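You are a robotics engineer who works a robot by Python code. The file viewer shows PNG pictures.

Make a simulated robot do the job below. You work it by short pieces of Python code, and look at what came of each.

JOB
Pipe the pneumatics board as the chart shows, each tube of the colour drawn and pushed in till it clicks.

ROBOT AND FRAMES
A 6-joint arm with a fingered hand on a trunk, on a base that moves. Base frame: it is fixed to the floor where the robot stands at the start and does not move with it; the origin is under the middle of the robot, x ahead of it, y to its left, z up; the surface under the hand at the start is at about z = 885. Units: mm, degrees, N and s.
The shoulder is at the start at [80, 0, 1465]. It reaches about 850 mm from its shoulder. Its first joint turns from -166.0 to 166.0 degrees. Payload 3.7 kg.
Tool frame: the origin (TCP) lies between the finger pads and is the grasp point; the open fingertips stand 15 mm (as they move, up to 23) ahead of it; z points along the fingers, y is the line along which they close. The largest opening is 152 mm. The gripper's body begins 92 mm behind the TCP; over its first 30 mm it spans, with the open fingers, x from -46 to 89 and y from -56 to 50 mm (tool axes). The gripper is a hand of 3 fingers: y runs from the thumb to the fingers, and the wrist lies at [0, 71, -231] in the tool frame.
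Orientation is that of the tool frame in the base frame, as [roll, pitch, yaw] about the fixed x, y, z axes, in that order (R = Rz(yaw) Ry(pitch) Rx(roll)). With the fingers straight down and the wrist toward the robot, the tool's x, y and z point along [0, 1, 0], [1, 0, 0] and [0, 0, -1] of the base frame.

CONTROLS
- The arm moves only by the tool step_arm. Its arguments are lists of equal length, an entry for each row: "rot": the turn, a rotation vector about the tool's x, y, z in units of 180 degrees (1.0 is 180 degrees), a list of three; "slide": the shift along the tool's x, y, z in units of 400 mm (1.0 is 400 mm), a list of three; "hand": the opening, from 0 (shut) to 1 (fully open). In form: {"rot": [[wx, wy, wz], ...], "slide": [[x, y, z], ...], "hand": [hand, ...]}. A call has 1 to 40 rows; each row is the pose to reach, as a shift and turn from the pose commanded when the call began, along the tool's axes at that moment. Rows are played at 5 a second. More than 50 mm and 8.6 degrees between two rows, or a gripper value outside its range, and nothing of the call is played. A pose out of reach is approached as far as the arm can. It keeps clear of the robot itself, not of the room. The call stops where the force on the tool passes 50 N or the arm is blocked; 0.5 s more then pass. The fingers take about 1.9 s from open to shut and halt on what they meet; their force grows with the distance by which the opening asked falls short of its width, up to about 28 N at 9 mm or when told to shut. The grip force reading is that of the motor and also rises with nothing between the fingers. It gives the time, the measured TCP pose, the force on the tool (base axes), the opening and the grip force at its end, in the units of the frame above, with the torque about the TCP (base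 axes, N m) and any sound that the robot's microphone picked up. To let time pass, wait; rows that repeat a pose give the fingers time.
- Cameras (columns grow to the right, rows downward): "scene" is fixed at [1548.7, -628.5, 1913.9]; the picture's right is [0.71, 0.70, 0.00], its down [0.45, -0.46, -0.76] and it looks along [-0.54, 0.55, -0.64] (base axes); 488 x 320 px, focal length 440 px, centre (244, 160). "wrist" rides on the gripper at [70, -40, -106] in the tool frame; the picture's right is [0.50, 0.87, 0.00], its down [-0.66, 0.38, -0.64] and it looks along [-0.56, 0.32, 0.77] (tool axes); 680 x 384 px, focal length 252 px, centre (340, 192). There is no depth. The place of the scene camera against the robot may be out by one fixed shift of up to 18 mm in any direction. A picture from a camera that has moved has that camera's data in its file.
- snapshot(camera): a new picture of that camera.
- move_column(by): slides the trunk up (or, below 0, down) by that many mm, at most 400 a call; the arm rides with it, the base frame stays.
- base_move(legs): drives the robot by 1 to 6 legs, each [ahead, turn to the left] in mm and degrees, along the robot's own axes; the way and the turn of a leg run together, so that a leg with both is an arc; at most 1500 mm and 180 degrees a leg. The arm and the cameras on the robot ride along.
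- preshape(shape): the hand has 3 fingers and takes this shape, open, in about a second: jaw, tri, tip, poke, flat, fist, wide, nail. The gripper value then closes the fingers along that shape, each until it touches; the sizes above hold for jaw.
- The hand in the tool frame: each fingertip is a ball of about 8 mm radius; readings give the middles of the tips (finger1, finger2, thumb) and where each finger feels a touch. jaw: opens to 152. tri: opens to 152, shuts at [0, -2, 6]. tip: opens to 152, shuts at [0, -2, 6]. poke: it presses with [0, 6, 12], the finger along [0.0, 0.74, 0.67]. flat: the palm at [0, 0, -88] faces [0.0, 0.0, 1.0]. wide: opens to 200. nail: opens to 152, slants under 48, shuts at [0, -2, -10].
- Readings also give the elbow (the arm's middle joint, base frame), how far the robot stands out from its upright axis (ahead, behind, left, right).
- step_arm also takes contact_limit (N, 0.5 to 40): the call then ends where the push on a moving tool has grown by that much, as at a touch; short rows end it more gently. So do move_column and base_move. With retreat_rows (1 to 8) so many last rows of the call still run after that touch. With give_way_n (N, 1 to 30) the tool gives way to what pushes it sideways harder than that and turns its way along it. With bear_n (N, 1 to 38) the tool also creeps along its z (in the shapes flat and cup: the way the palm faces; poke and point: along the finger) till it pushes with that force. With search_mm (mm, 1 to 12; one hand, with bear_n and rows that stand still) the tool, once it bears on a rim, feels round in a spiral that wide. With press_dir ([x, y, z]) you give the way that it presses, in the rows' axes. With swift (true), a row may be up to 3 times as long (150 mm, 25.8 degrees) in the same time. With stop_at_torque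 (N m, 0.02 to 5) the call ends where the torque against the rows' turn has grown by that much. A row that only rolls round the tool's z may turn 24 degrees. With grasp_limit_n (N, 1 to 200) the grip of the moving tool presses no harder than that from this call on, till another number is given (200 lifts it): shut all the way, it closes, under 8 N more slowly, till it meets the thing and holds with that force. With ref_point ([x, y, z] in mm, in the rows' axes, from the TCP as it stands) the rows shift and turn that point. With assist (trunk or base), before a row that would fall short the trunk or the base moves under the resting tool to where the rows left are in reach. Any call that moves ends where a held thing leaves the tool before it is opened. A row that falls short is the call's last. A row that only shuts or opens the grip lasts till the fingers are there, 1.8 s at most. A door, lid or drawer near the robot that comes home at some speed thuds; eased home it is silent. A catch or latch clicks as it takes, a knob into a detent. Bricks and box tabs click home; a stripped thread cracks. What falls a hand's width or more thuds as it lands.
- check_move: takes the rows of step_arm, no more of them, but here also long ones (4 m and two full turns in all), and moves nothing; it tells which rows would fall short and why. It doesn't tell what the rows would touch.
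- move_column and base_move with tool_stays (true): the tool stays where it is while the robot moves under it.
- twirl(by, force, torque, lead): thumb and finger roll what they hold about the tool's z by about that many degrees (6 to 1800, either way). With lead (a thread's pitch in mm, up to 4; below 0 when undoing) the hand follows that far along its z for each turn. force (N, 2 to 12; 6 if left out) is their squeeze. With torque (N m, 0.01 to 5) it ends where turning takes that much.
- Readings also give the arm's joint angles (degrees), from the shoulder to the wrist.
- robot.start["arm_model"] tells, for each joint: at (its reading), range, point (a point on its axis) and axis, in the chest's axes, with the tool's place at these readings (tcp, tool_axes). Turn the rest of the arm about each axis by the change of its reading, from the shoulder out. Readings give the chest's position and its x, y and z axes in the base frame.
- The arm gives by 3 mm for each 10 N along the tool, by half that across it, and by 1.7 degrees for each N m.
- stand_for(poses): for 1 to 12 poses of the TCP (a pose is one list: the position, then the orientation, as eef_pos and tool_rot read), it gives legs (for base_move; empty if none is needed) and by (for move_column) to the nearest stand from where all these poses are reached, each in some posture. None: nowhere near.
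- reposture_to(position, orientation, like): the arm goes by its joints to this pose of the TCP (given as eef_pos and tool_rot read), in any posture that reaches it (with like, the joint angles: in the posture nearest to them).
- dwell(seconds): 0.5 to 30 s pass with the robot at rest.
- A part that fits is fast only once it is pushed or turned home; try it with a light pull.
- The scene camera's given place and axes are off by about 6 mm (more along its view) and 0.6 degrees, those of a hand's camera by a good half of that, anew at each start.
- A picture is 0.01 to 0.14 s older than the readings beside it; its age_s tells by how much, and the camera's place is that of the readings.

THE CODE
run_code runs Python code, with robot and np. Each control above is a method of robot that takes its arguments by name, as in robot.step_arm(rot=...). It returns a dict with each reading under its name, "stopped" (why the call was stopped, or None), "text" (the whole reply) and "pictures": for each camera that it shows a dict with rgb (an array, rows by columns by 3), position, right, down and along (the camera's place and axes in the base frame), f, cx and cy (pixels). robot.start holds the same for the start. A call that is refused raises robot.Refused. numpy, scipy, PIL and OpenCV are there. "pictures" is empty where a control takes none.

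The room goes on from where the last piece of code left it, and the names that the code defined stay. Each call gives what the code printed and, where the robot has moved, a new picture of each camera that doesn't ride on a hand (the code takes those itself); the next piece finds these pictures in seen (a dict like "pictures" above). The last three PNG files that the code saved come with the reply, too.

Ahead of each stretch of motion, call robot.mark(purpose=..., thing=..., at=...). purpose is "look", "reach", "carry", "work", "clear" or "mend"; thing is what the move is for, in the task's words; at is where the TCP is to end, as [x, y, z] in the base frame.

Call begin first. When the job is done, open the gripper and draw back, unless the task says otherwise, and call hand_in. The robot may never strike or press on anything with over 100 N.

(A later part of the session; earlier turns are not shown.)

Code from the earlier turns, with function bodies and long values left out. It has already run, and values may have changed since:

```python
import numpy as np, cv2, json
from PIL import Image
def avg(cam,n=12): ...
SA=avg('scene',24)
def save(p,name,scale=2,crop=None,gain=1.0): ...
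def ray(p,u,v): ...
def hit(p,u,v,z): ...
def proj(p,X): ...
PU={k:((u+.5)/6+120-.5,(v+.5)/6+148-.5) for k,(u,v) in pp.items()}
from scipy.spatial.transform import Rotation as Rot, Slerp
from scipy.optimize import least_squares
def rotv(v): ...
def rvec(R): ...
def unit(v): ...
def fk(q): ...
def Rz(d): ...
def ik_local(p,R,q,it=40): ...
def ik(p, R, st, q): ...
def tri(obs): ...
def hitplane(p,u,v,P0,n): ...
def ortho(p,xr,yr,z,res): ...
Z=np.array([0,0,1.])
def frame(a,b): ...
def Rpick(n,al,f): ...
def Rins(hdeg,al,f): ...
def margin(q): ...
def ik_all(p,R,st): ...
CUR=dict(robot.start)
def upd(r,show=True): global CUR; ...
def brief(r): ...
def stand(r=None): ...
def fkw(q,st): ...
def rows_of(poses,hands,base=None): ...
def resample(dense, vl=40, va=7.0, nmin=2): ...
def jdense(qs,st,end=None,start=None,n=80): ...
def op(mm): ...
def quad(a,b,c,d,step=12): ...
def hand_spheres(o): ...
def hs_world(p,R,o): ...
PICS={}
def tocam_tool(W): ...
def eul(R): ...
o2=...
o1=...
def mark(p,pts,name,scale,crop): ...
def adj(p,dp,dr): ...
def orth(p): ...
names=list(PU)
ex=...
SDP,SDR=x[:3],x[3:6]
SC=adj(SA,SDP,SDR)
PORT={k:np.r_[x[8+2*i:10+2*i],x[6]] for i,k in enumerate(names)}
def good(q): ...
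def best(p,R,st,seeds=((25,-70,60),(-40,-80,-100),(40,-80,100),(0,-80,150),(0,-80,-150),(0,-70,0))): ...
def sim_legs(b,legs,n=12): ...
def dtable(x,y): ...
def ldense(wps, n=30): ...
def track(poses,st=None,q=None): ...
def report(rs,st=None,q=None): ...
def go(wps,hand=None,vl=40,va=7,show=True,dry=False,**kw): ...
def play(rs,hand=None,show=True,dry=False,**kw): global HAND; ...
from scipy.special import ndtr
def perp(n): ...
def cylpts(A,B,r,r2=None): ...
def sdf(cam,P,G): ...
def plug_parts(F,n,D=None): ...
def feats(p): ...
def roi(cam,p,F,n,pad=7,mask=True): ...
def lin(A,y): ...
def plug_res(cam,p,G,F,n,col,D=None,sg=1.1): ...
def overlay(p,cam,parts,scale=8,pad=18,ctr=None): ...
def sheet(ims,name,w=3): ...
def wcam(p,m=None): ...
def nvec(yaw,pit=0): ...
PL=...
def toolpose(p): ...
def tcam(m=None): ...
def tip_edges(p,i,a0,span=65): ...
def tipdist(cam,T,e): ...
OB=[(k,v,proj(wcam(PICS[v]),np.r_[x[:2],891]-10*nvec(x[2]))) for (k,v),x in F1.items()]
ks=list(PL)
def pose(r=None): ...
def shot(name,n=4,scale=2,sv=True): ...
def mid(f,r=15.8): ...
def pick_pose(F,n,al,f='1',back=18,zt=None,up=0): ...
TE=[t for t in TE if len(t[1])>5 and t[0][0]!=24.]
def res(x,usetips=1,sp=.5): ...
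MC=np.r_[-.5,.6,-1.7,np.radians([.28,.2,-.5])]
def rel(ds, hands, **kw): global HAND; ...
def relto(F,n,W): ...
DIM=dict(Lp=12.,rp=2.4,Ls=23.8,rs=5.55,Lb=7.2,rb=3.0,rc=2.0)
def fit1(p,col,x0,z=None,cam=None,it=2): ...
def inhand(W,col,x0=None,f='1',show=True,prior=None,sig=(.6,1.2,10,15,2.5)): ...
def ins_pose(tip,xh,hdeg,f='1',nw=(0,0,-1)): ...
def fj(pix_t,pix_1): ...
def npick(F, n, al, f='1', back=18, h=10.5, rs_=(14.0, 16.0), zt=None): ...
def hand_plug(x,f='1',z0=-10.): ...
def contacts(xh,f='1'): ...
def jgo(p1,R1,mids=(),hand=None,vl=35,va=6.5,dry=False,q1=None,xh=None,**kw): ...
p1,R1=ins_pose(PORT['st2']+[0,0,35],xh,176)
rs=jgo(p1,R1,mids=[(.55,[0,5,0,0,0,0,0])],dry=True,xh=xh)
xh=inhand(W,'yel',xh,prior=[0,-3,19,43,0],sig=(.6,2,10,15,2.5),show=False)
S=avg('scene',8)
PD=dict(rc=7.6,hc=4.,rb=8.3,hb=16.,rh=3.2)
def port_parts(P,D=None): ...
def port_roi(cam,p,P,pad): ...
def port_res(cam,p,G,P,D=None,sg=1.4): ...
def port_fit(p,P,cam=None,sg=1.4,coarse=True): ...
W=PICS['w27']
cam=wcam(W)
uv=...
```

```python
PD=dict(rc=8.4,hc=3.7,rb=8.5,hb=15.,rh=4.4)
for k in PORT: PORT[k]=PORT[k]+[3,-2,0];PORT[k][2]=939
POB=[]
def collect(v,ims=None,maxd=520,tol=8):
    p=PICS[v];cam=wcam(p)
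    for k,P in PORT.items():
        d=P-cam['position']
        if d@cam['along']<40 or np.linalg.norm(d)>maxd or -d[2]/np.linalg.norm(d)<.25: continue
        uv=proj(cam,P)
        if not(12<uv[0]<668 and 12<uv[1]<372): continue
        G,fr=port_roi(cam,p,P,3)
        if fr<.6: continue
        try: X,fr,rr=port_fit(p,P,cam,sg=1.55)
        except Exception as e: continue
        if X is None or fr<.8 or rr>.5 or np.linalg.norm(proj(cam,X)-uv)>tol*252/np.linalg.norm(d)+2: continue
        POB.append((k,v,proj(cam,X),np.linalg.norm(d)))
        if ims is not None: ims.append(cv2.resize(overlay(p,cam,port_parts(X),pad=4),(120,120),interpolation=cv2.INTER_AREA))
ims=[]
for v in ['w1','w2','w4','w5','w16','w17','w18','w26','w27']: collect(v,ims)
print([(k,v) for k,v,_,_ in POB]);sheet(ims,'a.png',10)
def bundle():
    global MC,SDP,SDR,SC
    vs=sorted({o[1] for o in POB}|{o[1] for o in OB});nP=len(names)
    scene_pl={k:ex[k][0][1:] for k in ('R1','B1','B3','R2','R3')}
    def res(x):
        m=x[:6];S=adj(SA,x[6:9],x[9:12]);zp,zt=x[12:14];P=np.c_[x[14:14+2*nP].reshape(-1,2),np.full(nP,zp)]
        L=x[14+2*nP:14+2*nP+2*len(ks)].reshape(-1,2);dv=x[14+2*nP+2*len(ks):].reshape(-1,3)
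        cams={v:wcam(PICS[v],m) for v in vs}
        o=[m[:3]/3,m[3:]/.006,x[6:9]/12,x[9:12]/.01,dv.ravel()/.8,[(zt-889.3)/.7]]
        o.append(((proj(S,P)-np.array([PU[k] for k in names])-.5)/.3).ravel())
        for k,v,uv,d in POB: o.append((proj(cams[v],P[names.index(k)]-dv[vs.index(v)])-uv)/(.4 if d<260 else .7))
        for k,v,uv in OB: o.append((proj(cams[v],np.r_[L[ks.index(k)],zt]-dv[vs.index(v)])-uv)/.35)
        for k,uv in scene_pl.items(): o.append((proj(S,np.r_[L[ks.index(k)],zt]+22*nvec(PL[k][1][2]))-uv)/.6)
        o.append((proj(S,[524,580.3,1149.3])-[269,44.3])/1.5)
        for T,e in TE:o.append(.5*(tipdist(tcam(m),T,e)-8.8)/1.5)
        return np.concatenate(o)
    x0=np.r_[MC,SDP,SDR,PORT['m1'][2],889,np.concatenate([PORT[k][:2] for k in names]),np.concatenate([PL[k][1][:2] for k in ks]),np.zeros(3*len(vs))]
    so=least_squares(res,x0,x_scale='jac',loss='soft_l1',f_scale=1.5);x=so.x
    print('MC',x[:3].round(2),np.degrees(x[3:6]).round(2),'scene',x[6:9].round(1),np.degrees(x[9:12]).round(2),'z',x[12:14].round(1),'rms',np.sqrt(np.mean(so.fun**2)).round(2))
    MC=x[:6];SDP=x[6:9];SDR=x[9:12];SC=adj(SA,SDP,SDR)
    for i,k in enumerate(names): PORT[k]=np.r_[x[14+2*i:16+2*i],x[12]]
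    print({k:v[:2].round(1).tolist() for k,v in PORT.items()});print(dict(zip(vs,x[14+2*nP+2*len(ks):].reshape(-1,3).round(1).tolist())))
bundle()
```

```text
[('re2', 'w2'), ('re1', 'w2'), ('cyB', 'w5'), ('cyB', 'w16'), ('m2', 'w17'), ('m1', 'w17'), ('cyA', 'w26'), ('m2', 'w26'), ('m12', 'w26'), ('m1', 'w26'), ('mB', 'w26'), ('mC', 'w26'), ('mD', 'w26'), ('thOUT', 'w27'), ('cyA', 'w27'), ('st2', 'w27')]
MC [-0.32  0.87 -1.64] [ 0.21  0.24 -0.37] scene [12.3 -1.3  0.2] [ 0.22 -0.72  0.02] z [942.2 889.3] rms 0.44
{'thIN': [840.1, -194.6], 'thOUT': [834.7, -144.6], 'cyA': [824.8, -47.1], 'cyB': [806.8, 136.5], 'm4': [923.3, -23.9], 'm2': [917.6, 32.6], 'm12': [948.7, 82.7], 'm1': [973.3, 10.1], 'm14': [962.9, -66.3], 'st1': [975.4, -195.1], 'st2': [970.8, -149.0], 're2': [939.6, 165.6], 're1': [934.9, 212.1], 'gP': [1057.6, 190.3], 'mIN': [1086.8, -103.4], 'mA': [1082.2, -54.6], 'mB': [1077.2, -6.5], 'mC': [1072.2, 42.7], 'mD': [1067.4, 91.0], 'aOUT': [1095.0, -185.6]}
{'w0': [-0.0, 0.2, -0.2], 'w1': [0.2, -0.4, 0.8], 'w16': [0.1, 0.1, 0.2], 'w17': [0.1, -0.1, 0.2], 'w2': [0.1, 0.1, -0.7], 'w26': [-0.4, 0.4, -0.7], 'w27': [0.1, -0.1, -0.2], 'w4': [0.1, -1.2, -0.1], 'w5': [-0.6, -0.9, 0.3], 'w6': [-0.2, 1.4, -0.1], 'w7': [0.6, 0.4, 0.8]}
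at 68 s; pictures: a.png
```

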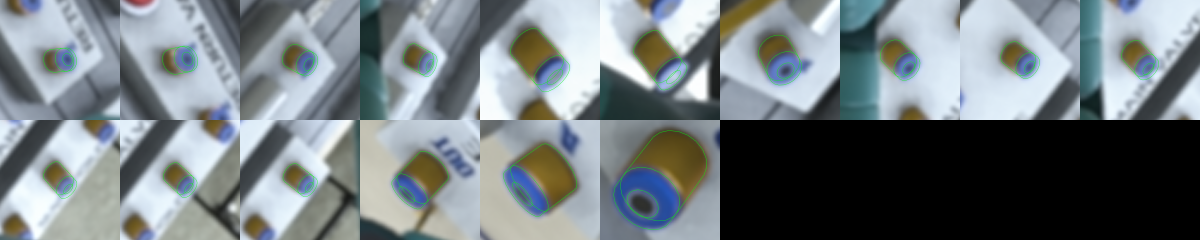

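```python
PD=dict(rc=8.25,hc=3.6,rb=8.4,hb=14.5,rh=4.3);ZT=883.8
xh=inhand(PICS['w27'],'yel',xh,prior=[0,-2,19,43,0],sig=(.6,2,10,15,2.5),show=False)
HH=176
p1,R1=ins_pose(PORT['st2']+[0,0,7],xh,HH)
r=go([(p1,R1)],vl=14)
def align_view(name,port,col,xh,show=True):
    W=shot(name,8,sv=False);cam=wcam(W)
    xh=inhand(W,col,xh,prior=[0,-2,19,43,0],sig=(.6,2,10,15,2.5),show=False);contacts(xh)
    X,fr,rr=port_fit(W,PORT[port],cam,sg=1.55)
    Fh,nh=hand_plug(xh);Fw=W['tp']+W['tR']@Fh;nw=W['tR']@nh;tip=Fw+nw*DIM['Lp']
    print(' port',X.round(1),round(fr,2),round(rr,2),'map',PORT[port].round(1),'tip-port',(tip-X).round(1),'n',nw.round(3))
    if show: Image.fromarray(cv2.resize(overlay(W,cam,list(port_parts(X))+list(plug_parts(Fw,nw)),pad=6),(720,720),interpolation=cv2.INTER_CUBIC)).save('a.png')
    return W,xh,X
W,xh,X=align_view('w28','st2','yel',xh)
```

```text
in hand [ 0.2 -0.8 18.9 41.1  0. ] sd [0.5 0.7 0.3 1.1 0.8] tip [10.9  6.6 13.8]
rows 4 err 0.0 margin 17.0 J4min 71.0 |J6|min 97.0 dq 3 elbow z 1109 chart 401 qend [ 50.  29.   0.  71.  69. -97. 135.]
t 68.8 p [968.9, -149.0, 967.9] rot [-156.6, 34.9, 33.1] F [0.0, 0.4, -0.6] op 9.0 gf 14.1 stop None
   q [49.6, 28.8, 0.0, 71.1, 69.2, -97.0, 135.8] base [828.2, -629.4, 95.1] zc 1390.4 tips [[6.0, 4.5, -10.7], [-12.1, 6.8, -10.8], [-0.2, -12.9, -11.3]] {'touch': [[2.9, 1.9, -6.0], [-10.0, -0.8, -6.1], [-3.9, -8.1, -8.1]], "joints allow a turn about the tool's z of": [30.0, -30.0], 'stops so far': 1}
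in hand [ 0.5 -0.9 19.  41.2  0.5] sd [0.5 0.7 0.3 1.  0.7] tip [10.6  7.  14. ]
 tips(along,lat,up) [[-10.0, 0.3, 12.3], [-19.6, 11.4, 1.4], [-19.8, -11.6, 2.1]] touch [[-9.1, -0.4, 6.2], [-17.4, 3.8, -3.2], [-17.9, -5.6, -0.6]]
 port [ 971.2 -149.9  942.2] 0.92 0.2 map [ 970.8 -149.   942.2] tip-port [ 0.3 -0.3  6.8] n [-0.001 -0.014 -1.   ]
at 69 s; pictures: scene, a.png
```

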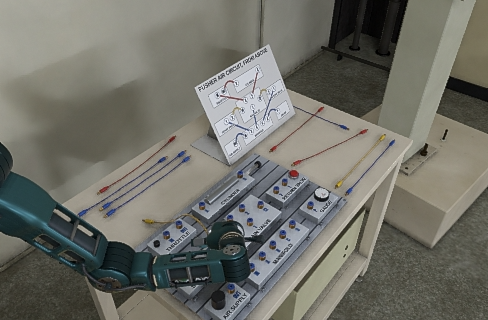

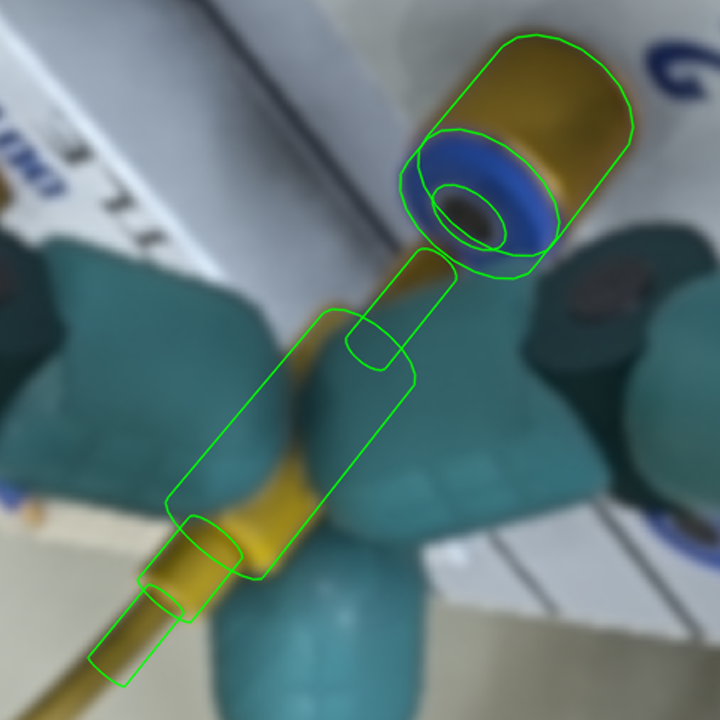

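```python
robot.mark(purpose='work',thing='yellow tube into start valve port 2',at=(W['tp']-[0,0,19]).tolist())
r=rel([[-.3,.3,-z] for z in (3,5,7,9,11,13,15,17,19,21)],[0]*10,contact_limit=5)
W,xh,X=align_view('w29','st2','yel',xh)
```

```text
t 71.7 p [970.2, -149.3, 955.8] rot [-156.6, 34.9, 33.1] F [0.8, 0.2, -0.2] op 8.4 gf 20.1 stop stopped in row 9: the force on the tool changed by as much as was asked; the commanded pose now lies on the row's line, as far along as the tool got
   q [49.6, 28.7, 0.0, 68.6, 68.9, -96.0, 133.4] base [828.2, -629.4, 95.1] zc 1390.3 tips [[6.2, 3.1, -12.6], [-12.1, 6.8, -10.8], [-0.2, -12.9, -11.3]] {'touch': [[1.8, 1.3, -7.2], [-9.9, 0.4, -5.3], [-3.8, -8.1, -7.4]], "joints allow a turn about the tool's z of": [30.0, -40.0], 'stops so far': 1, 'stopped in row 9': "the force on the tool changed by as much as was asked; the commanded pose now lies on the row's line, as far along as the tool got"}
in hand [ 0.7 -1.6 18.3 42.6 -4.5] sd [0.4 0.6 0.2 0.9 0.7] tip [11.5  4.6 13.4]
 tips(along,lat,up) [[-10.8, -0.5, 13.7], [-19.9, 11.2, 2.1], [-18.1, -11.8, 2.8]] touch [[-10.0, 0.2, 6.5], [-16.2, 4.8, -2.5], [-16.2, -5.6, -0.4]]
 port [ 968.4 -150.6  942.2] 0.66 0.14 map [ 970.8 -149.   942.2] tip-port [ 1.5  2.8 -4.6] n [ 0.03   0.072 -0.997]
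at 72 s; pictures: scene, a.png
```

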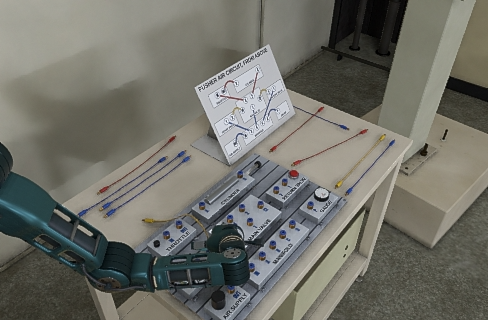

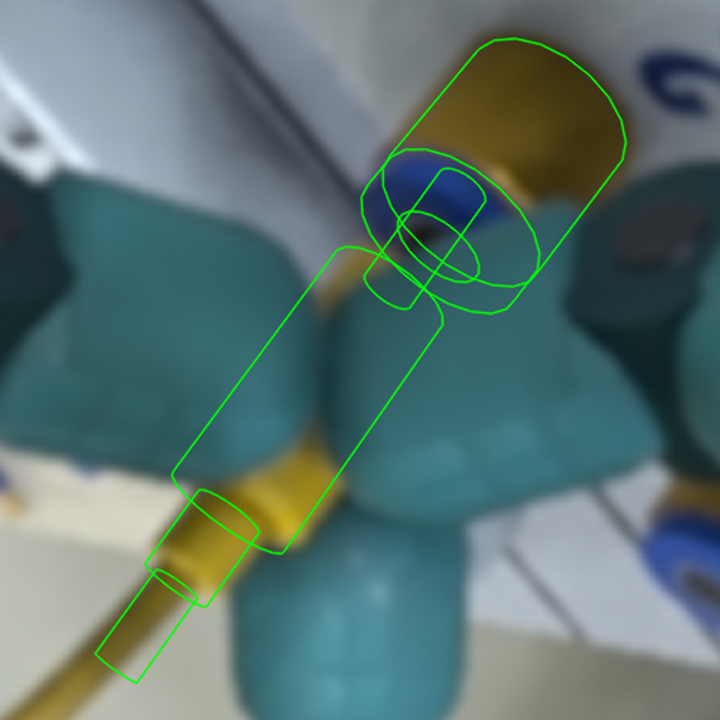

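```python
save(W,'a.png',14,(320,125,390,215),2.0);save(PICS['w28'],'b.png',14,(320,125,390,215),2.0)
print(W['tp'],PICS['w28']['tp']);print(CUR['text'])
```

```text
[ 969.38763218 -149.48334944  955.6693315 ] [ 971.23066569 -149.34404236  967.87460977]
clock: 71.7
eef_pos: [970.2, -149.3, 955.8]
tool_rot: [-156.6, 34.9, 33.1]
ft_force: [0.8, 0.2, -0.2]
moment: [0.0, -0.02, 0.0]
opening: 8.4
gripper_force: 20.1
shape: nail
fingertips: [[6.2, 3.1, -12.6], [-12.1, 6.8, -10.8], [-0.2, -12.9, -11.3]]
touch: [[1.8, 1.3, -7.2], [-9.9, 0.4, -5.3], [-3.8, -8.1, -7.4]]
joint angles: [49.6, 28.7, 0.0, 68.6, 68.9, -96.0, 133.4]
elbow: [957.1, -410.6, 1108.7]
joints allow a turn about the tool's z of: [30.0, -40.0]
trunk travel left (down, up): [-752.0, 88.0]
robot x, y, heading: [828.2, -629.4, 95.1]
stands out: [543.0, 268.0, 304.0, 409.0]
chest position: [828.1, -629.3, 1390.3]
chest axes: [[-0.0869, 0.9962, 0.0], [-0.9962, -0.0869, 0.0002], [0.0002, 0.0001, 1.0]]
stops so far: 1
stopped in row 9: the force on the tool changed by as much as was asked; the commanded pose now lies on the row's line, as far along as the tool got
at 72 s; pictures: a.png, b.png
```

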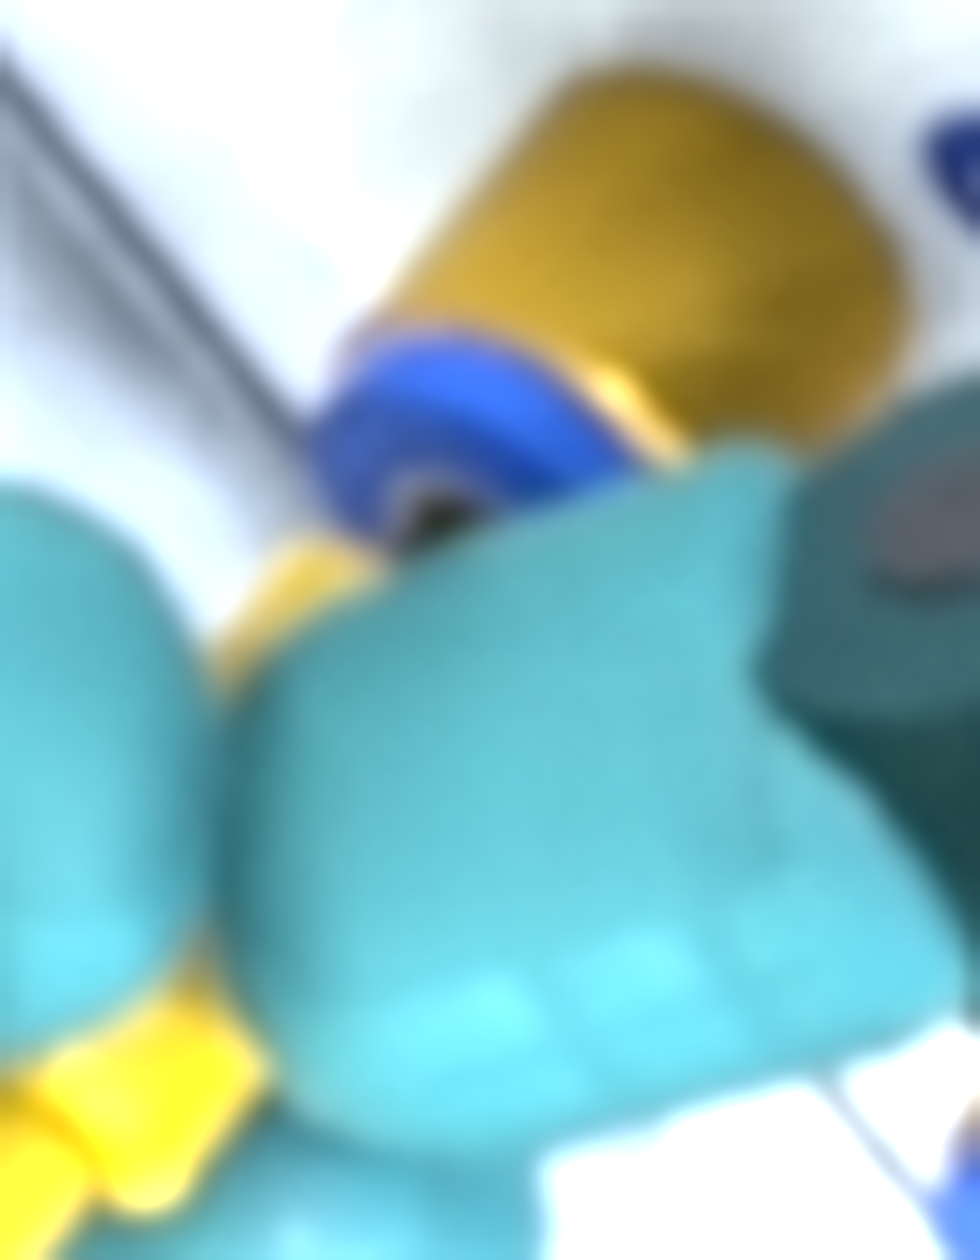

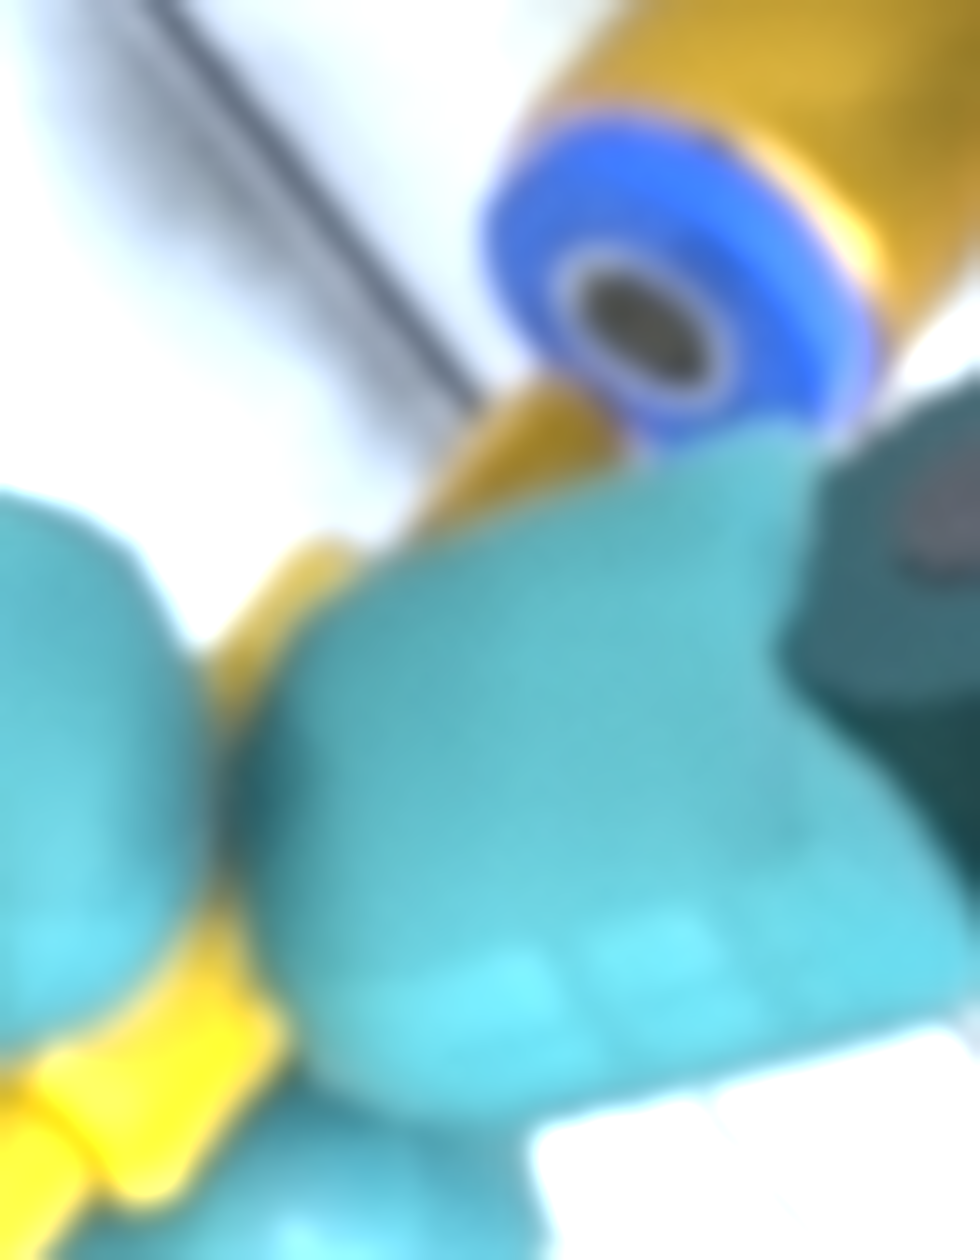

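```python
r=rel([[0,0,-z] for z in (2,4,6,8,10,12,14,15)],[0]*8,contact_limit=22)
print(r['text'])
W,xh2,X=align_view('w30','st2','yel',xh);print(W['tp']);save(W,'b.png',10,(310,125,400,225),1.8)
```

```text
t 73.8 p [970.1, -148.2, 948.2] rot [-156.0, 34.6, 33.4] F [-0.4, -0.4, 16.2] op 8.9 gf 19.9 stop None
   q [49.6, 29.1, 0.0, 65.8, 69.1, -95.1, 131.0] base [828.2, -629.4, 95.1] zc 1391.3 tips [[4.5, 2.8, -13.4], [-12.1, 6.8, -10.8], [-0.2, -12.9, -11.3]] {'touch': [[0.9, 1.4, -8.4], [-9.6, 1.2, -5.9], [-4.2, -7.6, -6.8]], "joints allow a turn about the tool's z of": [40.0, -50.0], 'heard': 'snap', 'stops so far': 1}
clock: 73.8
eef_pos: [970.1, -148.2, 948.2]
tool_rot: [-156.0, 34.6, 33.4]
ft_force: [-0.4, -0.4, 16.2]
moment: [-0.07, -0.02, 0.0]
opening: 8.9
gripper_force: 19.9
shape: nail
fingertips: [[4.5, 2.8, -13.4], [-12.1, 6.8, -10.8], [-0.2, -12.9, -11.3]]
touch: [[0.9, 1.4, -8.4], [-9.6, 1.2, -5.9], [-4.2, -7.6, -6.8]]
joint angles: [49.6, 29.1, 0.0, 65.8, 69.1, -95.1, 131.0]
elbow: [956.3, -407.9, 1112.4]
joints allow a turn about the tool's z of: [40.0, -50.0]
trunk travel left (down, up): [-752.0, 88.0]
robot x, y, heading: [828.2, -629.4, 95.1]
stands out: [543.0, 268.0, 304.0, 409.0]
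chest position: [826.0, -631.6, 1391.3]
chest axes: [[-0.0869, 0.9962, 0.0018], [-0.9962, -0.0869, -0.0008], [-0.0006, -0.0019, 1.0]]
heard: snap
stops so far: 1
in hand [ 0.7  0.  17.3 51.8 -5.5] sd [0.4 0.6 0.1 1.4 1. ] tip [14.9  6.1  8. ]
 tips(along,lat,up) [[-9.7, 0.2, 10.3], [-19.0, 11.1, 0.6], [-16.7, -11.8, 1.2]] touch [[-9.7, 0.8, 4.0], [-15.8, 5.3, -3.7], [-15.2, -5.0, -2.8]]
 port [ 972.  -148.1  942.2] 0.46 0.2 map [ 970.8 -149.   942.2] tip-port [  5.6   1.5 -12.2] n [ 0.189  0.087 -0.978]
[ 970.68497017 -148.30349314  946.54728884]
at 74 s; pictures: scene, a.png, b.png
```

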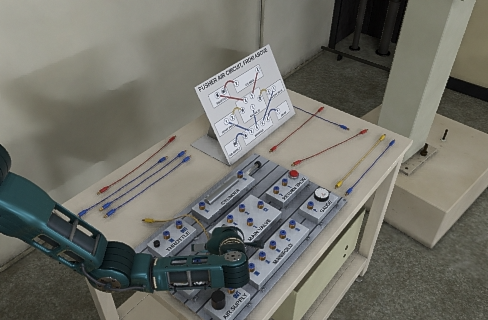

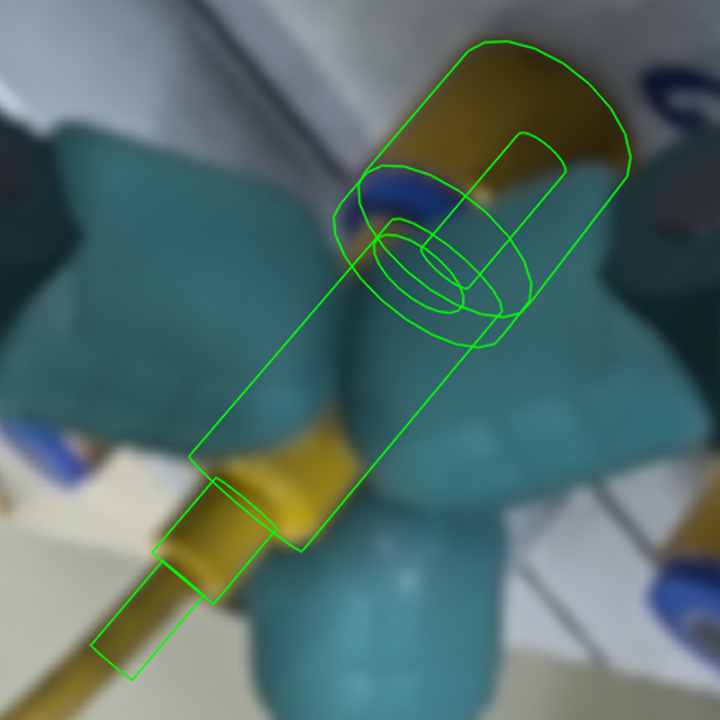

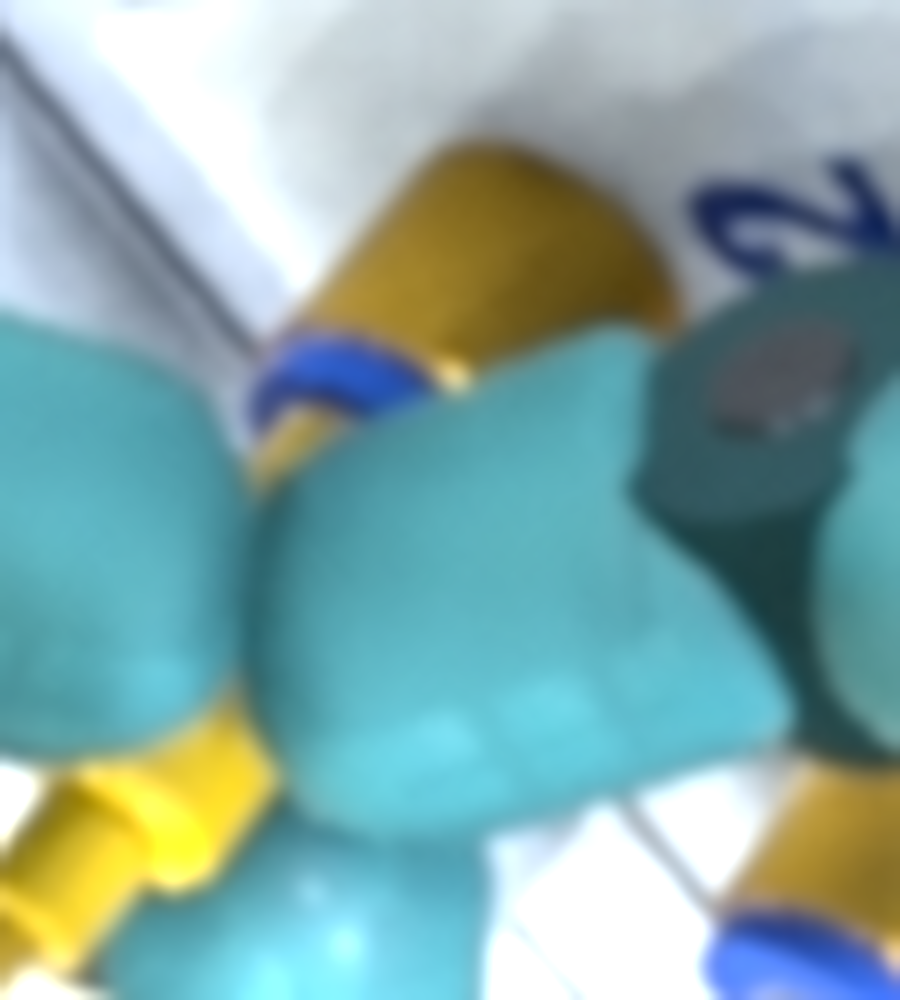

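```python
r=rel([[0,0,z] for z in (5,9,11.5,11.5,11.5)],[0]*5)
W=shot('w31',4,sv=False);print(W['tp']);save(W,'b.png',8,(310,125,400,225),1.8)
```

```text
t 75.3 p [968.8, -148.7, 949.2] rot [-156.8, 34.8, 32.9] F [1.3, 0.6, -6.4] op 7.8 gf 19.9 stop None
   q [49.6, 28.7, 0.0, 67.5, 68.8, -95.6, 132.3] base [828.2, -629.4, 95.1] zc 1391.0 tips [[5.9, 3.4, -11.8], [-12.1, 6.8, -10.8], [-0.2, -12.9, -11.3]] {'mean force': [1.67, 1.21, -6.23], 'touch': [[0.7, 0.9, -6.9], [-9.2, 0.8, -5.4], [-4.0, -8.9, -7.4]], "joints allow a turn about the tool's z of": [30.0, -40.0], 'stops so far': 1}
[ 970.27047893 -147.99562563  949.15675749]
at 75 s; pictures: scene, b.png
```

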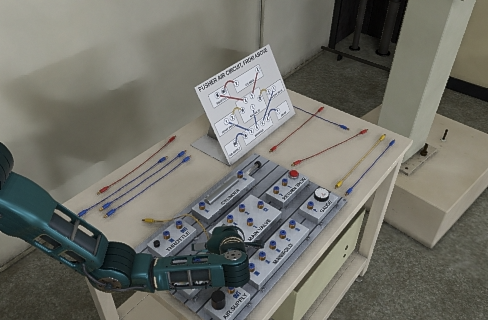

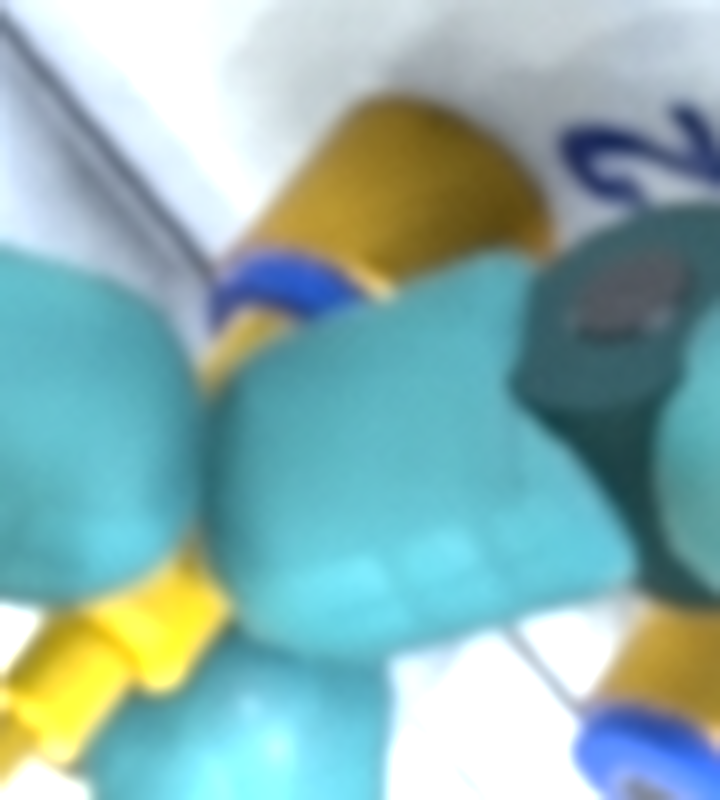

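```python
def scene(n=12):
    S=avg('scene',n);S=adj(S,SDP,SDR);return S
S=scene();save(S,'b.png',12,(130,195,220,250))
def sfit(S,col,tipuv,rearuv,z=None):
    z=ZT+5.5 if z is None else z
    A=hit(S,*tipuv,z);B=hit(S,*rearuv,z);n=unit(A-B);F=A-n*12;x=np.r_[F[:2],np.degrees(np.arctan2(n[1],n[0]))]
    G=roi(S,S,F,n,3,mask=False)
    x=least_squares(lambda x:plug_res(S,S,G,np.r_[x[:2],z],nvec(x[2]),col,sg=.6),x,x_scale=[1,1,3],method='lm').x
    return x
x=sfit(S,'yel',(142.3,220.8),(153,222.8));print(x)
sheet([overlay(S,S,plug_parts(np.r_[x[:2],889.3],nvec(x[2])),pad=3)],'a.png')
F=np.r_[x[:2],889.3];n=nvec(x[2]);st=stand()
for f in '1t':
  for zc in (1300,1390):
    pg,Rg=npick(F,n,56,f,rs_=(14,14),back=19)
    print(f,zc,[(q.round().tolist(),round(fkw(q,st[:3]+(zc,))[2][2,2])) for q in ik_all(pg,Rg,st[:3]+(zc,))])
```

```text
[ 714.41551635 -185.37849482 -138.84314168]
1 1300 []
1 1390 []
t 1300 []
t 1390 []
at 75 s; pictures: b.png, a.png
```

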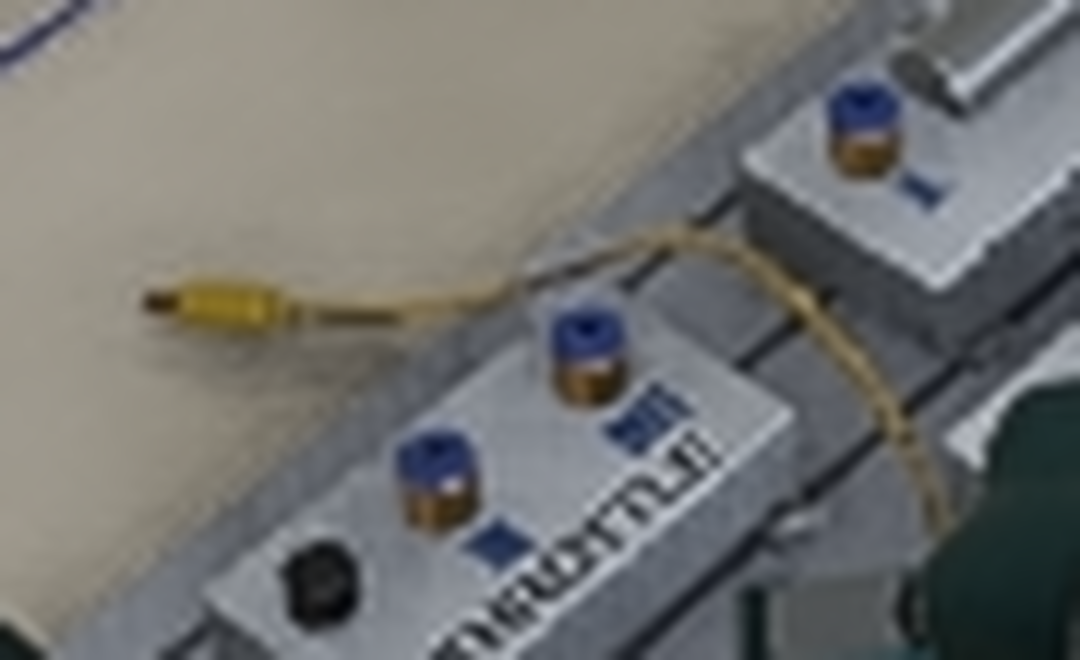

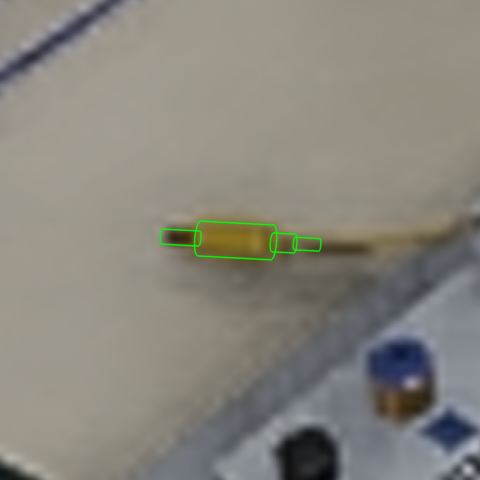

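```python
_q=np.array([0,90,0,0,0,0,0.]);_p,_R,_pts,_ax=fk(_q)
_w=_pts[4];_U=_pts[2]-_pts[1];_F=_w-_pts[2];WT=_R.T@(_w-_p)
print(_pts.round(1),_ax.round(3),WT.round(1))
LU=np.hypot(_U[0],_U[2]);LF=np.hypot(_F[0],_F[2]);aU=np.degrees(np.arctan2(_U[2],_U[0]));aF=np.degrees(np.arctan2(_F[2],_F[0]))
def wrap(a): return (a+180)%360-180
def ika(p,R,st):
    B=Rz(st[2]);pc=B.T@(np.array(p)-[st[0],st[1],st[3]]);Rc=B.T@R;w=pc+Rc@WT-_pts[1]
    D=np.linalg.norm(w)
    if D>=LU+LF or D<LU-LF: return []
    j1=-np.degrees(np.arctan2(w[1],w[0]));el=np.degrees(np.arctan2(w[2],np.hypot(w[0],w[1])))
    a=np.degrees(np.arccos((LU**2+D*D-LF**2)/(2*LU*D)));b=np.degrees(np.arccos((LF**2+D*D-LU**2)/(2*LF*D)))
    j2=90+(el-a)-aU;j4=(el+b)-aF-(j2-90)
    Ra=rotv(_ax[0]*np.radians(j1))@rotv(_ax[1]*np.radians(j2-90+j4));M=Ra.T@Rc@_R.T
    Bs=frame(_ax[3],_ax[4]);e=Rot.from_matrix(Bs.T@M@Bs).as_euler('XYX',degrees=True);s7=np.sign(_ax[5]@_ax[3])
    out=[]
    for j5,j6,j7 in ((e[0],e[1],e[2]),(e[0]+180,-e[1],e[2]+180)):
        out.append(np.array([j1,j2,0,j4,wrap(j5),j6,wrap(s7*j7)]))
    return out
print(CUR['joint angles'],[q.round(1) for q in ika(*pose(),stand())])
for f in '1t':
  for zc in (1300,1390,1440,1475):
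    pg,Rg=npick(F,n,56,f,rs_=(14,14),back=19)
    print(f,zc,[(q.round().tolist(),round(margin(q))) for q in ika(pg,Rg,st[:3]+(zc,)) if q[5]<60])
```

```text
[[ 8.000e+01 -3.000e-01  9.830e+01]
 [ 8.010e+01 -2.000e-01  1.000e-01]
 [ 4.213e+02 -2.000e-01  3.510e+01]
 [ 5.050e+02 -2.000e-01  0.000e+00]
 [ 6.830e+02 -2.000e-01  1.000e-01]
 [ 7.531e+02 -2.000e-01 -0.000e+00]] [[ 0.  0. -1.]
 [ 0. -1. -0.]
 [ 0. -1. -0.]
 [ 1.  0. -0.]
 [-0. -1. -0.]
 [ 1. -0.  0.]] [  -0.    70.7 -230.6]
[49.6, 28.7, 0.0, 67.5, 68.8, -95.6, 132.3] [array([  49.6,   29. ,    0. ,   66.5, -111.2,   95.3,  -48.1]), array([ 49.6,  29. ,   0. ,  66.5,  68.8, -95.3, 131.9])]
1 1300 [([-3.0, 36.0, 0.0, 74.0, -17.0, -143.0, -84.0], -28)]
1 1390 [([-3.0, 35.0, 0.0, 57.0, -12.0, -125.0, -78.0], -10)]
1 1440 [([-3.0, 38.0, 0.0, 39.0, -11.0, -111.0, -75.0], 4)]
1 1475 []
t 1300 [([10.0, 36.0, 0.0, 60.0, 74.0, -136.0, 83.0], -21)]
t 1390 [([10.0, 45.0, 0.0, 23.0, 53.0, -122.0, 50.0], -7)]
t 1440 []
t 1475 []
at 75 s; pictures: none, as the robot has not moved
```

```python
def best(p,R,st,near=None,m=3):
    c=[q for q in ika(p,R,st) if margin(q)>m and q[3]>22]
    if not c: return None
    near=np.array(CUR['joint angles'] if near is None else near)
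    return min(c,key=lambda q:np.abs(q-near).max()+(100 if q[5]>0 else 0))
def release(hdeg,opn=23,back=(0,0,3,12,26,40),up=(0,3,8,16,30,48)):
    h=Rz(hdeg)@[1,0,0];p,R=pose()
    robot.mark(purpose='clear',thing='tube end',at=(p-h*back[-1]+Z*up[-1]).tolist())
    hs=[op(17)]+[op(opn)]*(len(up)-1)
    return rel([-h*b+Z*(u-1.5) for b,u in zip(back,up)],hs)
r=release(176)
W=shot('w32',6)
r=upd(robot.move_column(by=60))
S=scene();save(S,'b.png',6,(70,130,290,320))
x=sfit(S,'yel',(142.3,220.8),(153,222.8));print(x)
```

```text
t 76.9 p [1008.0, -151.5, 998.8] rot [-156.6, 34.8, 33.0] F [-1.1, -0.6, 1.1] op 22.1 gf 0.1 stop None
   q [53.2, 34.6, 0.0, 67.6, 70.0, -101.0, 136.7] base [828.2, -629.4, 95.1] zc 1390.1 tips [[16.4, 10.1, -10.0], [-17.5, 10.6, -9.7], [-0.2, -20.0, -9.8]] {"joints allow a turn about the tool's z of": [30.0, -30.0], 'stops so far': 1}
t 78.2 p [1009.3, -151.8, 1058.9] rot [-156.6, 34.8, 33.0] F [-0.6, 1.1, -0.3] op 22.1 gf 0.2 stop None
   q [53.2, 34.6, 0.0, 67.5, 70.0, -101.1, 136.7] base [828.2, -629.4, 95.1] zc 1451.0 tips [[16.4, 10.1, -10.0], [-17.5, 10.6, -9.7], [-0.2, -20.0, -9.8]] {'stops so far': 1}
[ 713.76066808 -184.81462788 -138.56241608]
at 78 s; pictures: scene, w32.png, b.png
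```

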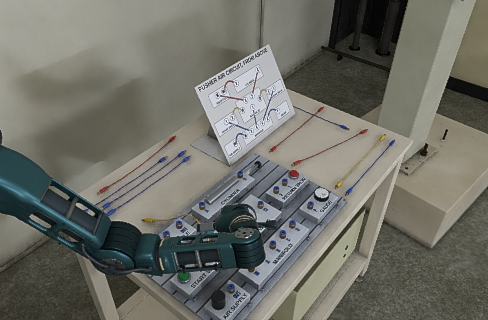

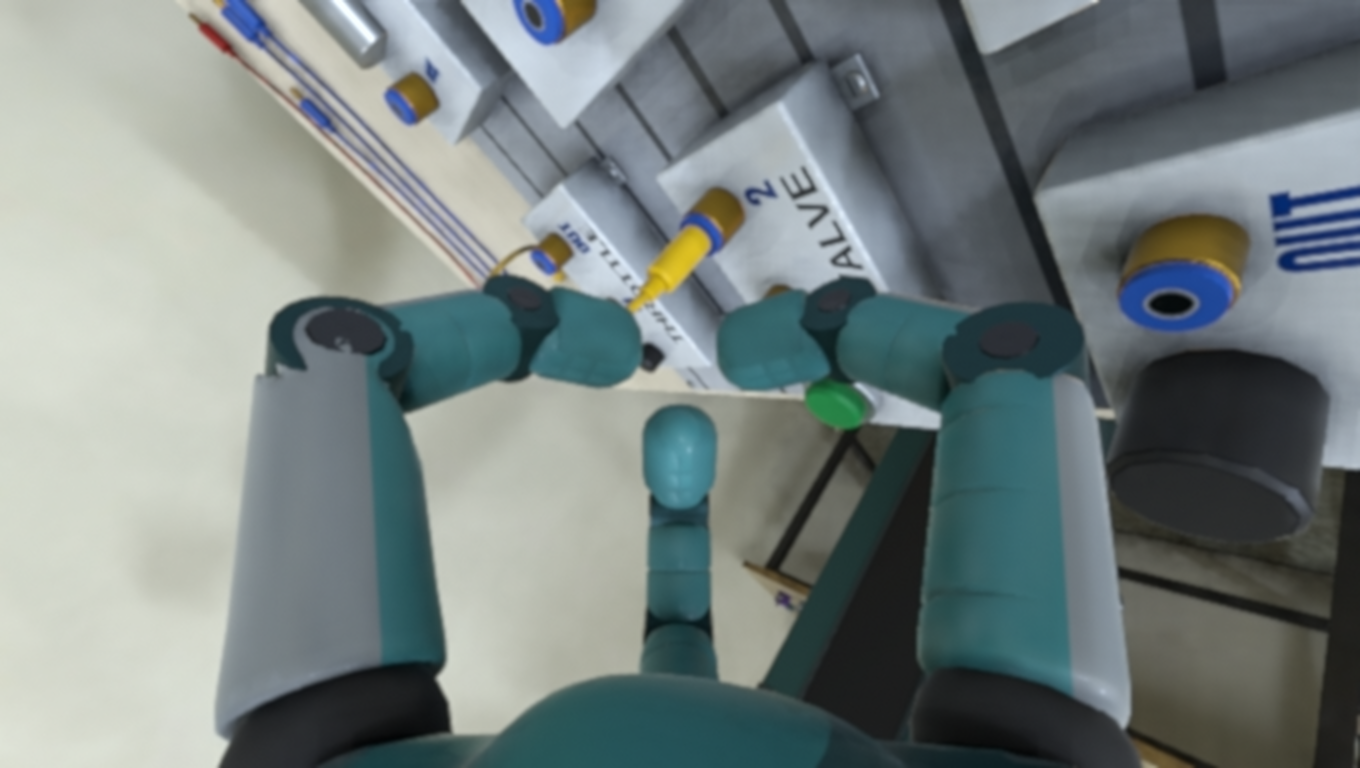

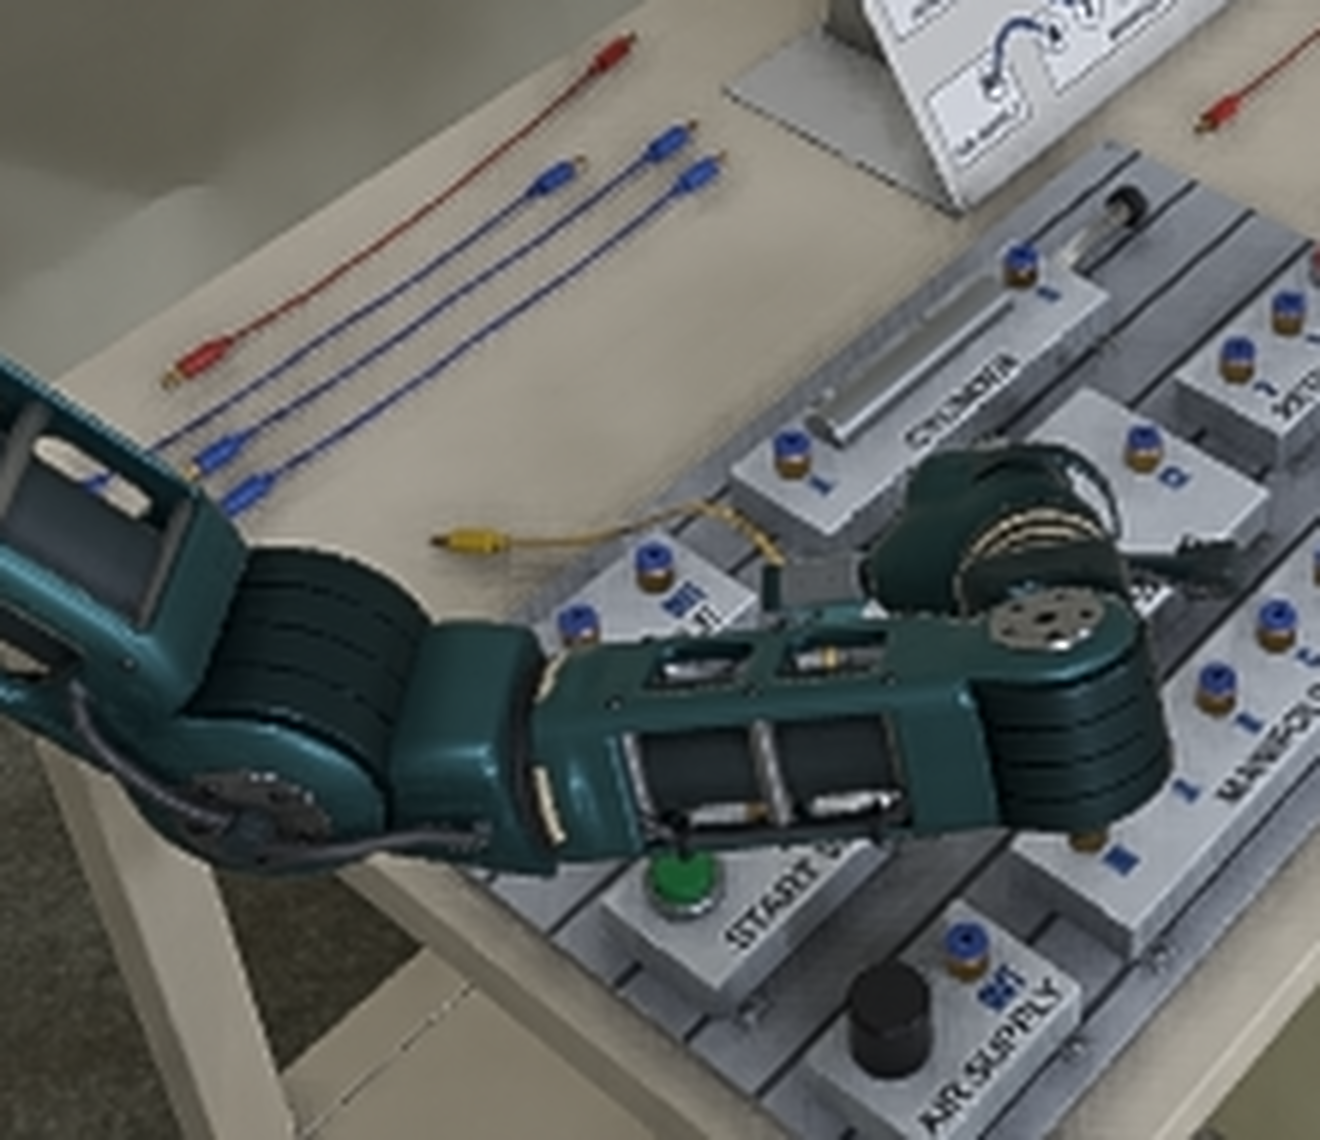

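```python
def bp(u,v,z): return hit(SC,120+(u+.5)/6,148+(v+.5)/6,z)
ang=np.arctan2(*(PORT['mD']-PORT['mIN'])[[1,0]]);print(np.degrees(ang))
BY=np.array([np.cos(ang),np.sin(ang)]);BX=np.array([BY[1],-BY[0]]);BO=PORT['m1'][:2].copy()
def tob(P): d=np.array(P)[...,:2]-BO;return np.stack([d@BX,d@BY],-1)
blk=dict(th=[(163,577),(358,420),(459,490),(265,660)],cy=[(432,360),(810,185),(527,428)],m=[(534,503),(785,280),(970,383),(722,630)],st=[(300,795),(535,583),(643,660),(415,880)],
 re=[(875,262),(1135,190),(978,328)],g=[(1068,362),(1312,295),(1188,425)],mf=[(710,738),(1135,488),(832,822)],a=[(505,950),(665,790),(782,880)])
BLK={}
for k,c in blk.items():
    B=tob([bp(u,v,924) for u,v in c]);BLK[k]=(B.min(0),B.max(0));print(k,B.min(0).round(),B.max(0).round())
def height(u,v,X):
    o,d=ray(SC,120+(u+.5)/6,148+(v+.5)/6);s=((X[:2]-o[:2])@d[:2])/(d[:2]@d[:2]);return (o+s*d)[2]
print('plate z from block foot',height(722,665,bp(722,630,924)),height(832,855,bp(832,822,924)),height(415,912,bp(415,880,924)))
print('plate',[tob(bp(u,v,895)).round() for u,v in [(30,655),(812,35),(1363,315)]])
print('table',[tob(hit(SC,u/3,v/3,884)).round() for u,v in [(163,630),(1238,422),(480,950),(740,935)]])
W=PICS['w32'];cam=wcam(W)
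for nm,a,b in [('knob',(590,885),(1215,497)),('green',(381,765),(838,403)),('thknob',(220,567),(648,360))]:
    X,e=tri([(SC,120+a[0]/6,148+a[1]/6),(cam,b[0]/2,b[1]/2)]);print(nm,X.round(),tob(X).round(),e)
cam=wcam(PICS['w2'])
for nm,a,b in [('red',(1042,150),(467,96)),('gauge',(1210,265),(579,66)),('rod',(827,97),(328,210))]:
    X,e=tri([(SC,120+a[0]/6,148+a[1]/6),(cam,b[0]/2,b[1]/2)]);print(nm,X.round(),tob(X).round(),e)
print('cyl',tri([(SC,120+523/6,148+318/6),(wcam(PICS['w27']),397/2,32/2)]))
print({k:tob(v).round().tolist() for k,v in PORT.items()})
print('plate corner',tri([(wcam(PICS['w2']),20+465/8,695/8),(wcam(PICS['w18']),1026/2,24/2),(SC,120+812/6,148+35/6)]))
```

```text
95.71100559963371
th [-178. -246.] [-106. -115.]
cy [-178.  -66.] [-109.  165.]
m [ -74. -100.] [ 45. 100.]
st [ -42. -286.] [  27. -135.]
re [-45. 134.] [ 32. 276.]
g [ 75. 144.] [148. 266.]
mf [  78. -150.] [147.  94.]
a [  79. -285.] [ 147. -183.]
plate z from block foot 897.6225202749505 898.8987974727243 899.9826271790852
plate [array([-212., -301.]), array([-208.,  296.]), array([166., 299.])]
table [array([-537., -319.]), array([200., 755.]), array([  -7., -361.]), array([ 155., -210.])]
knob [1100. -234.  958.] [ 102. -255.] [array([0.5, 0.4]), array([-4.4,  0.5])]
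green [ 980. -248.  934.] [ -19. -258.] [array([0.1, 0.2]), array([-0.6,  0.1])]
thknob [ 841. -231.  933.] [-156. -227.] [array([-0. ,  0.3]), array([-0.8,  0. ])]
red [928. 265. 937.] [-20. 258.] [array([-0.1, -0. ]), array([ 0. , -0.1])]
gauge [1051.  254.  941.] [101. 235.] [array([-0.1,  0. ]), array([ 0.1, -0.3])]
rod [795. 233. 913.] [-155.  240.] [array([-0.1, -0. ]), array([ 0. , -0.2])]
cyl (array([816.31248524, -20.23478702, 928.52653956]), [array([-0.1,  0.2]), array([-1.1, -0.5])])
{'thIN': [-153.0, -190.0], 'thOUT': [-153.0, -140.0], 'cyA': [-153.0, -42.0], 'cyB': [-153.0, 142.0], 'm4': [-53.0, -29.0], 'm2': [-53.0, 28.0], 'm12': [-17.0, 75.0], 'm1': [0.0, 0.0], 'm14': [-18.0, -75.0], 'st1': [-18.0, -204.0], 'st2': [-18.0, -158.0], 're2': [-18.0, 158.0], 're1': [-18.0, 205.0], 'gP': [102.0, 171.0], 'mIN': [102.0, -124.0], 'mA': [102.0, -75.0], 'mB': [102.0, -27.0], 'mC': [102.0, 23.0], 'mD': [102.0, 71.0], 'aOUT': [102.0, -207.0]}
plate corner (array([732.60651402, 287.42999059, 894.0680487 ]), [array([ 1.1, -0.8]), array([-2.8,  1.3]), array([-0.2, -0.6])])
at 78 s; pictures: none, as the robot has not moved
```

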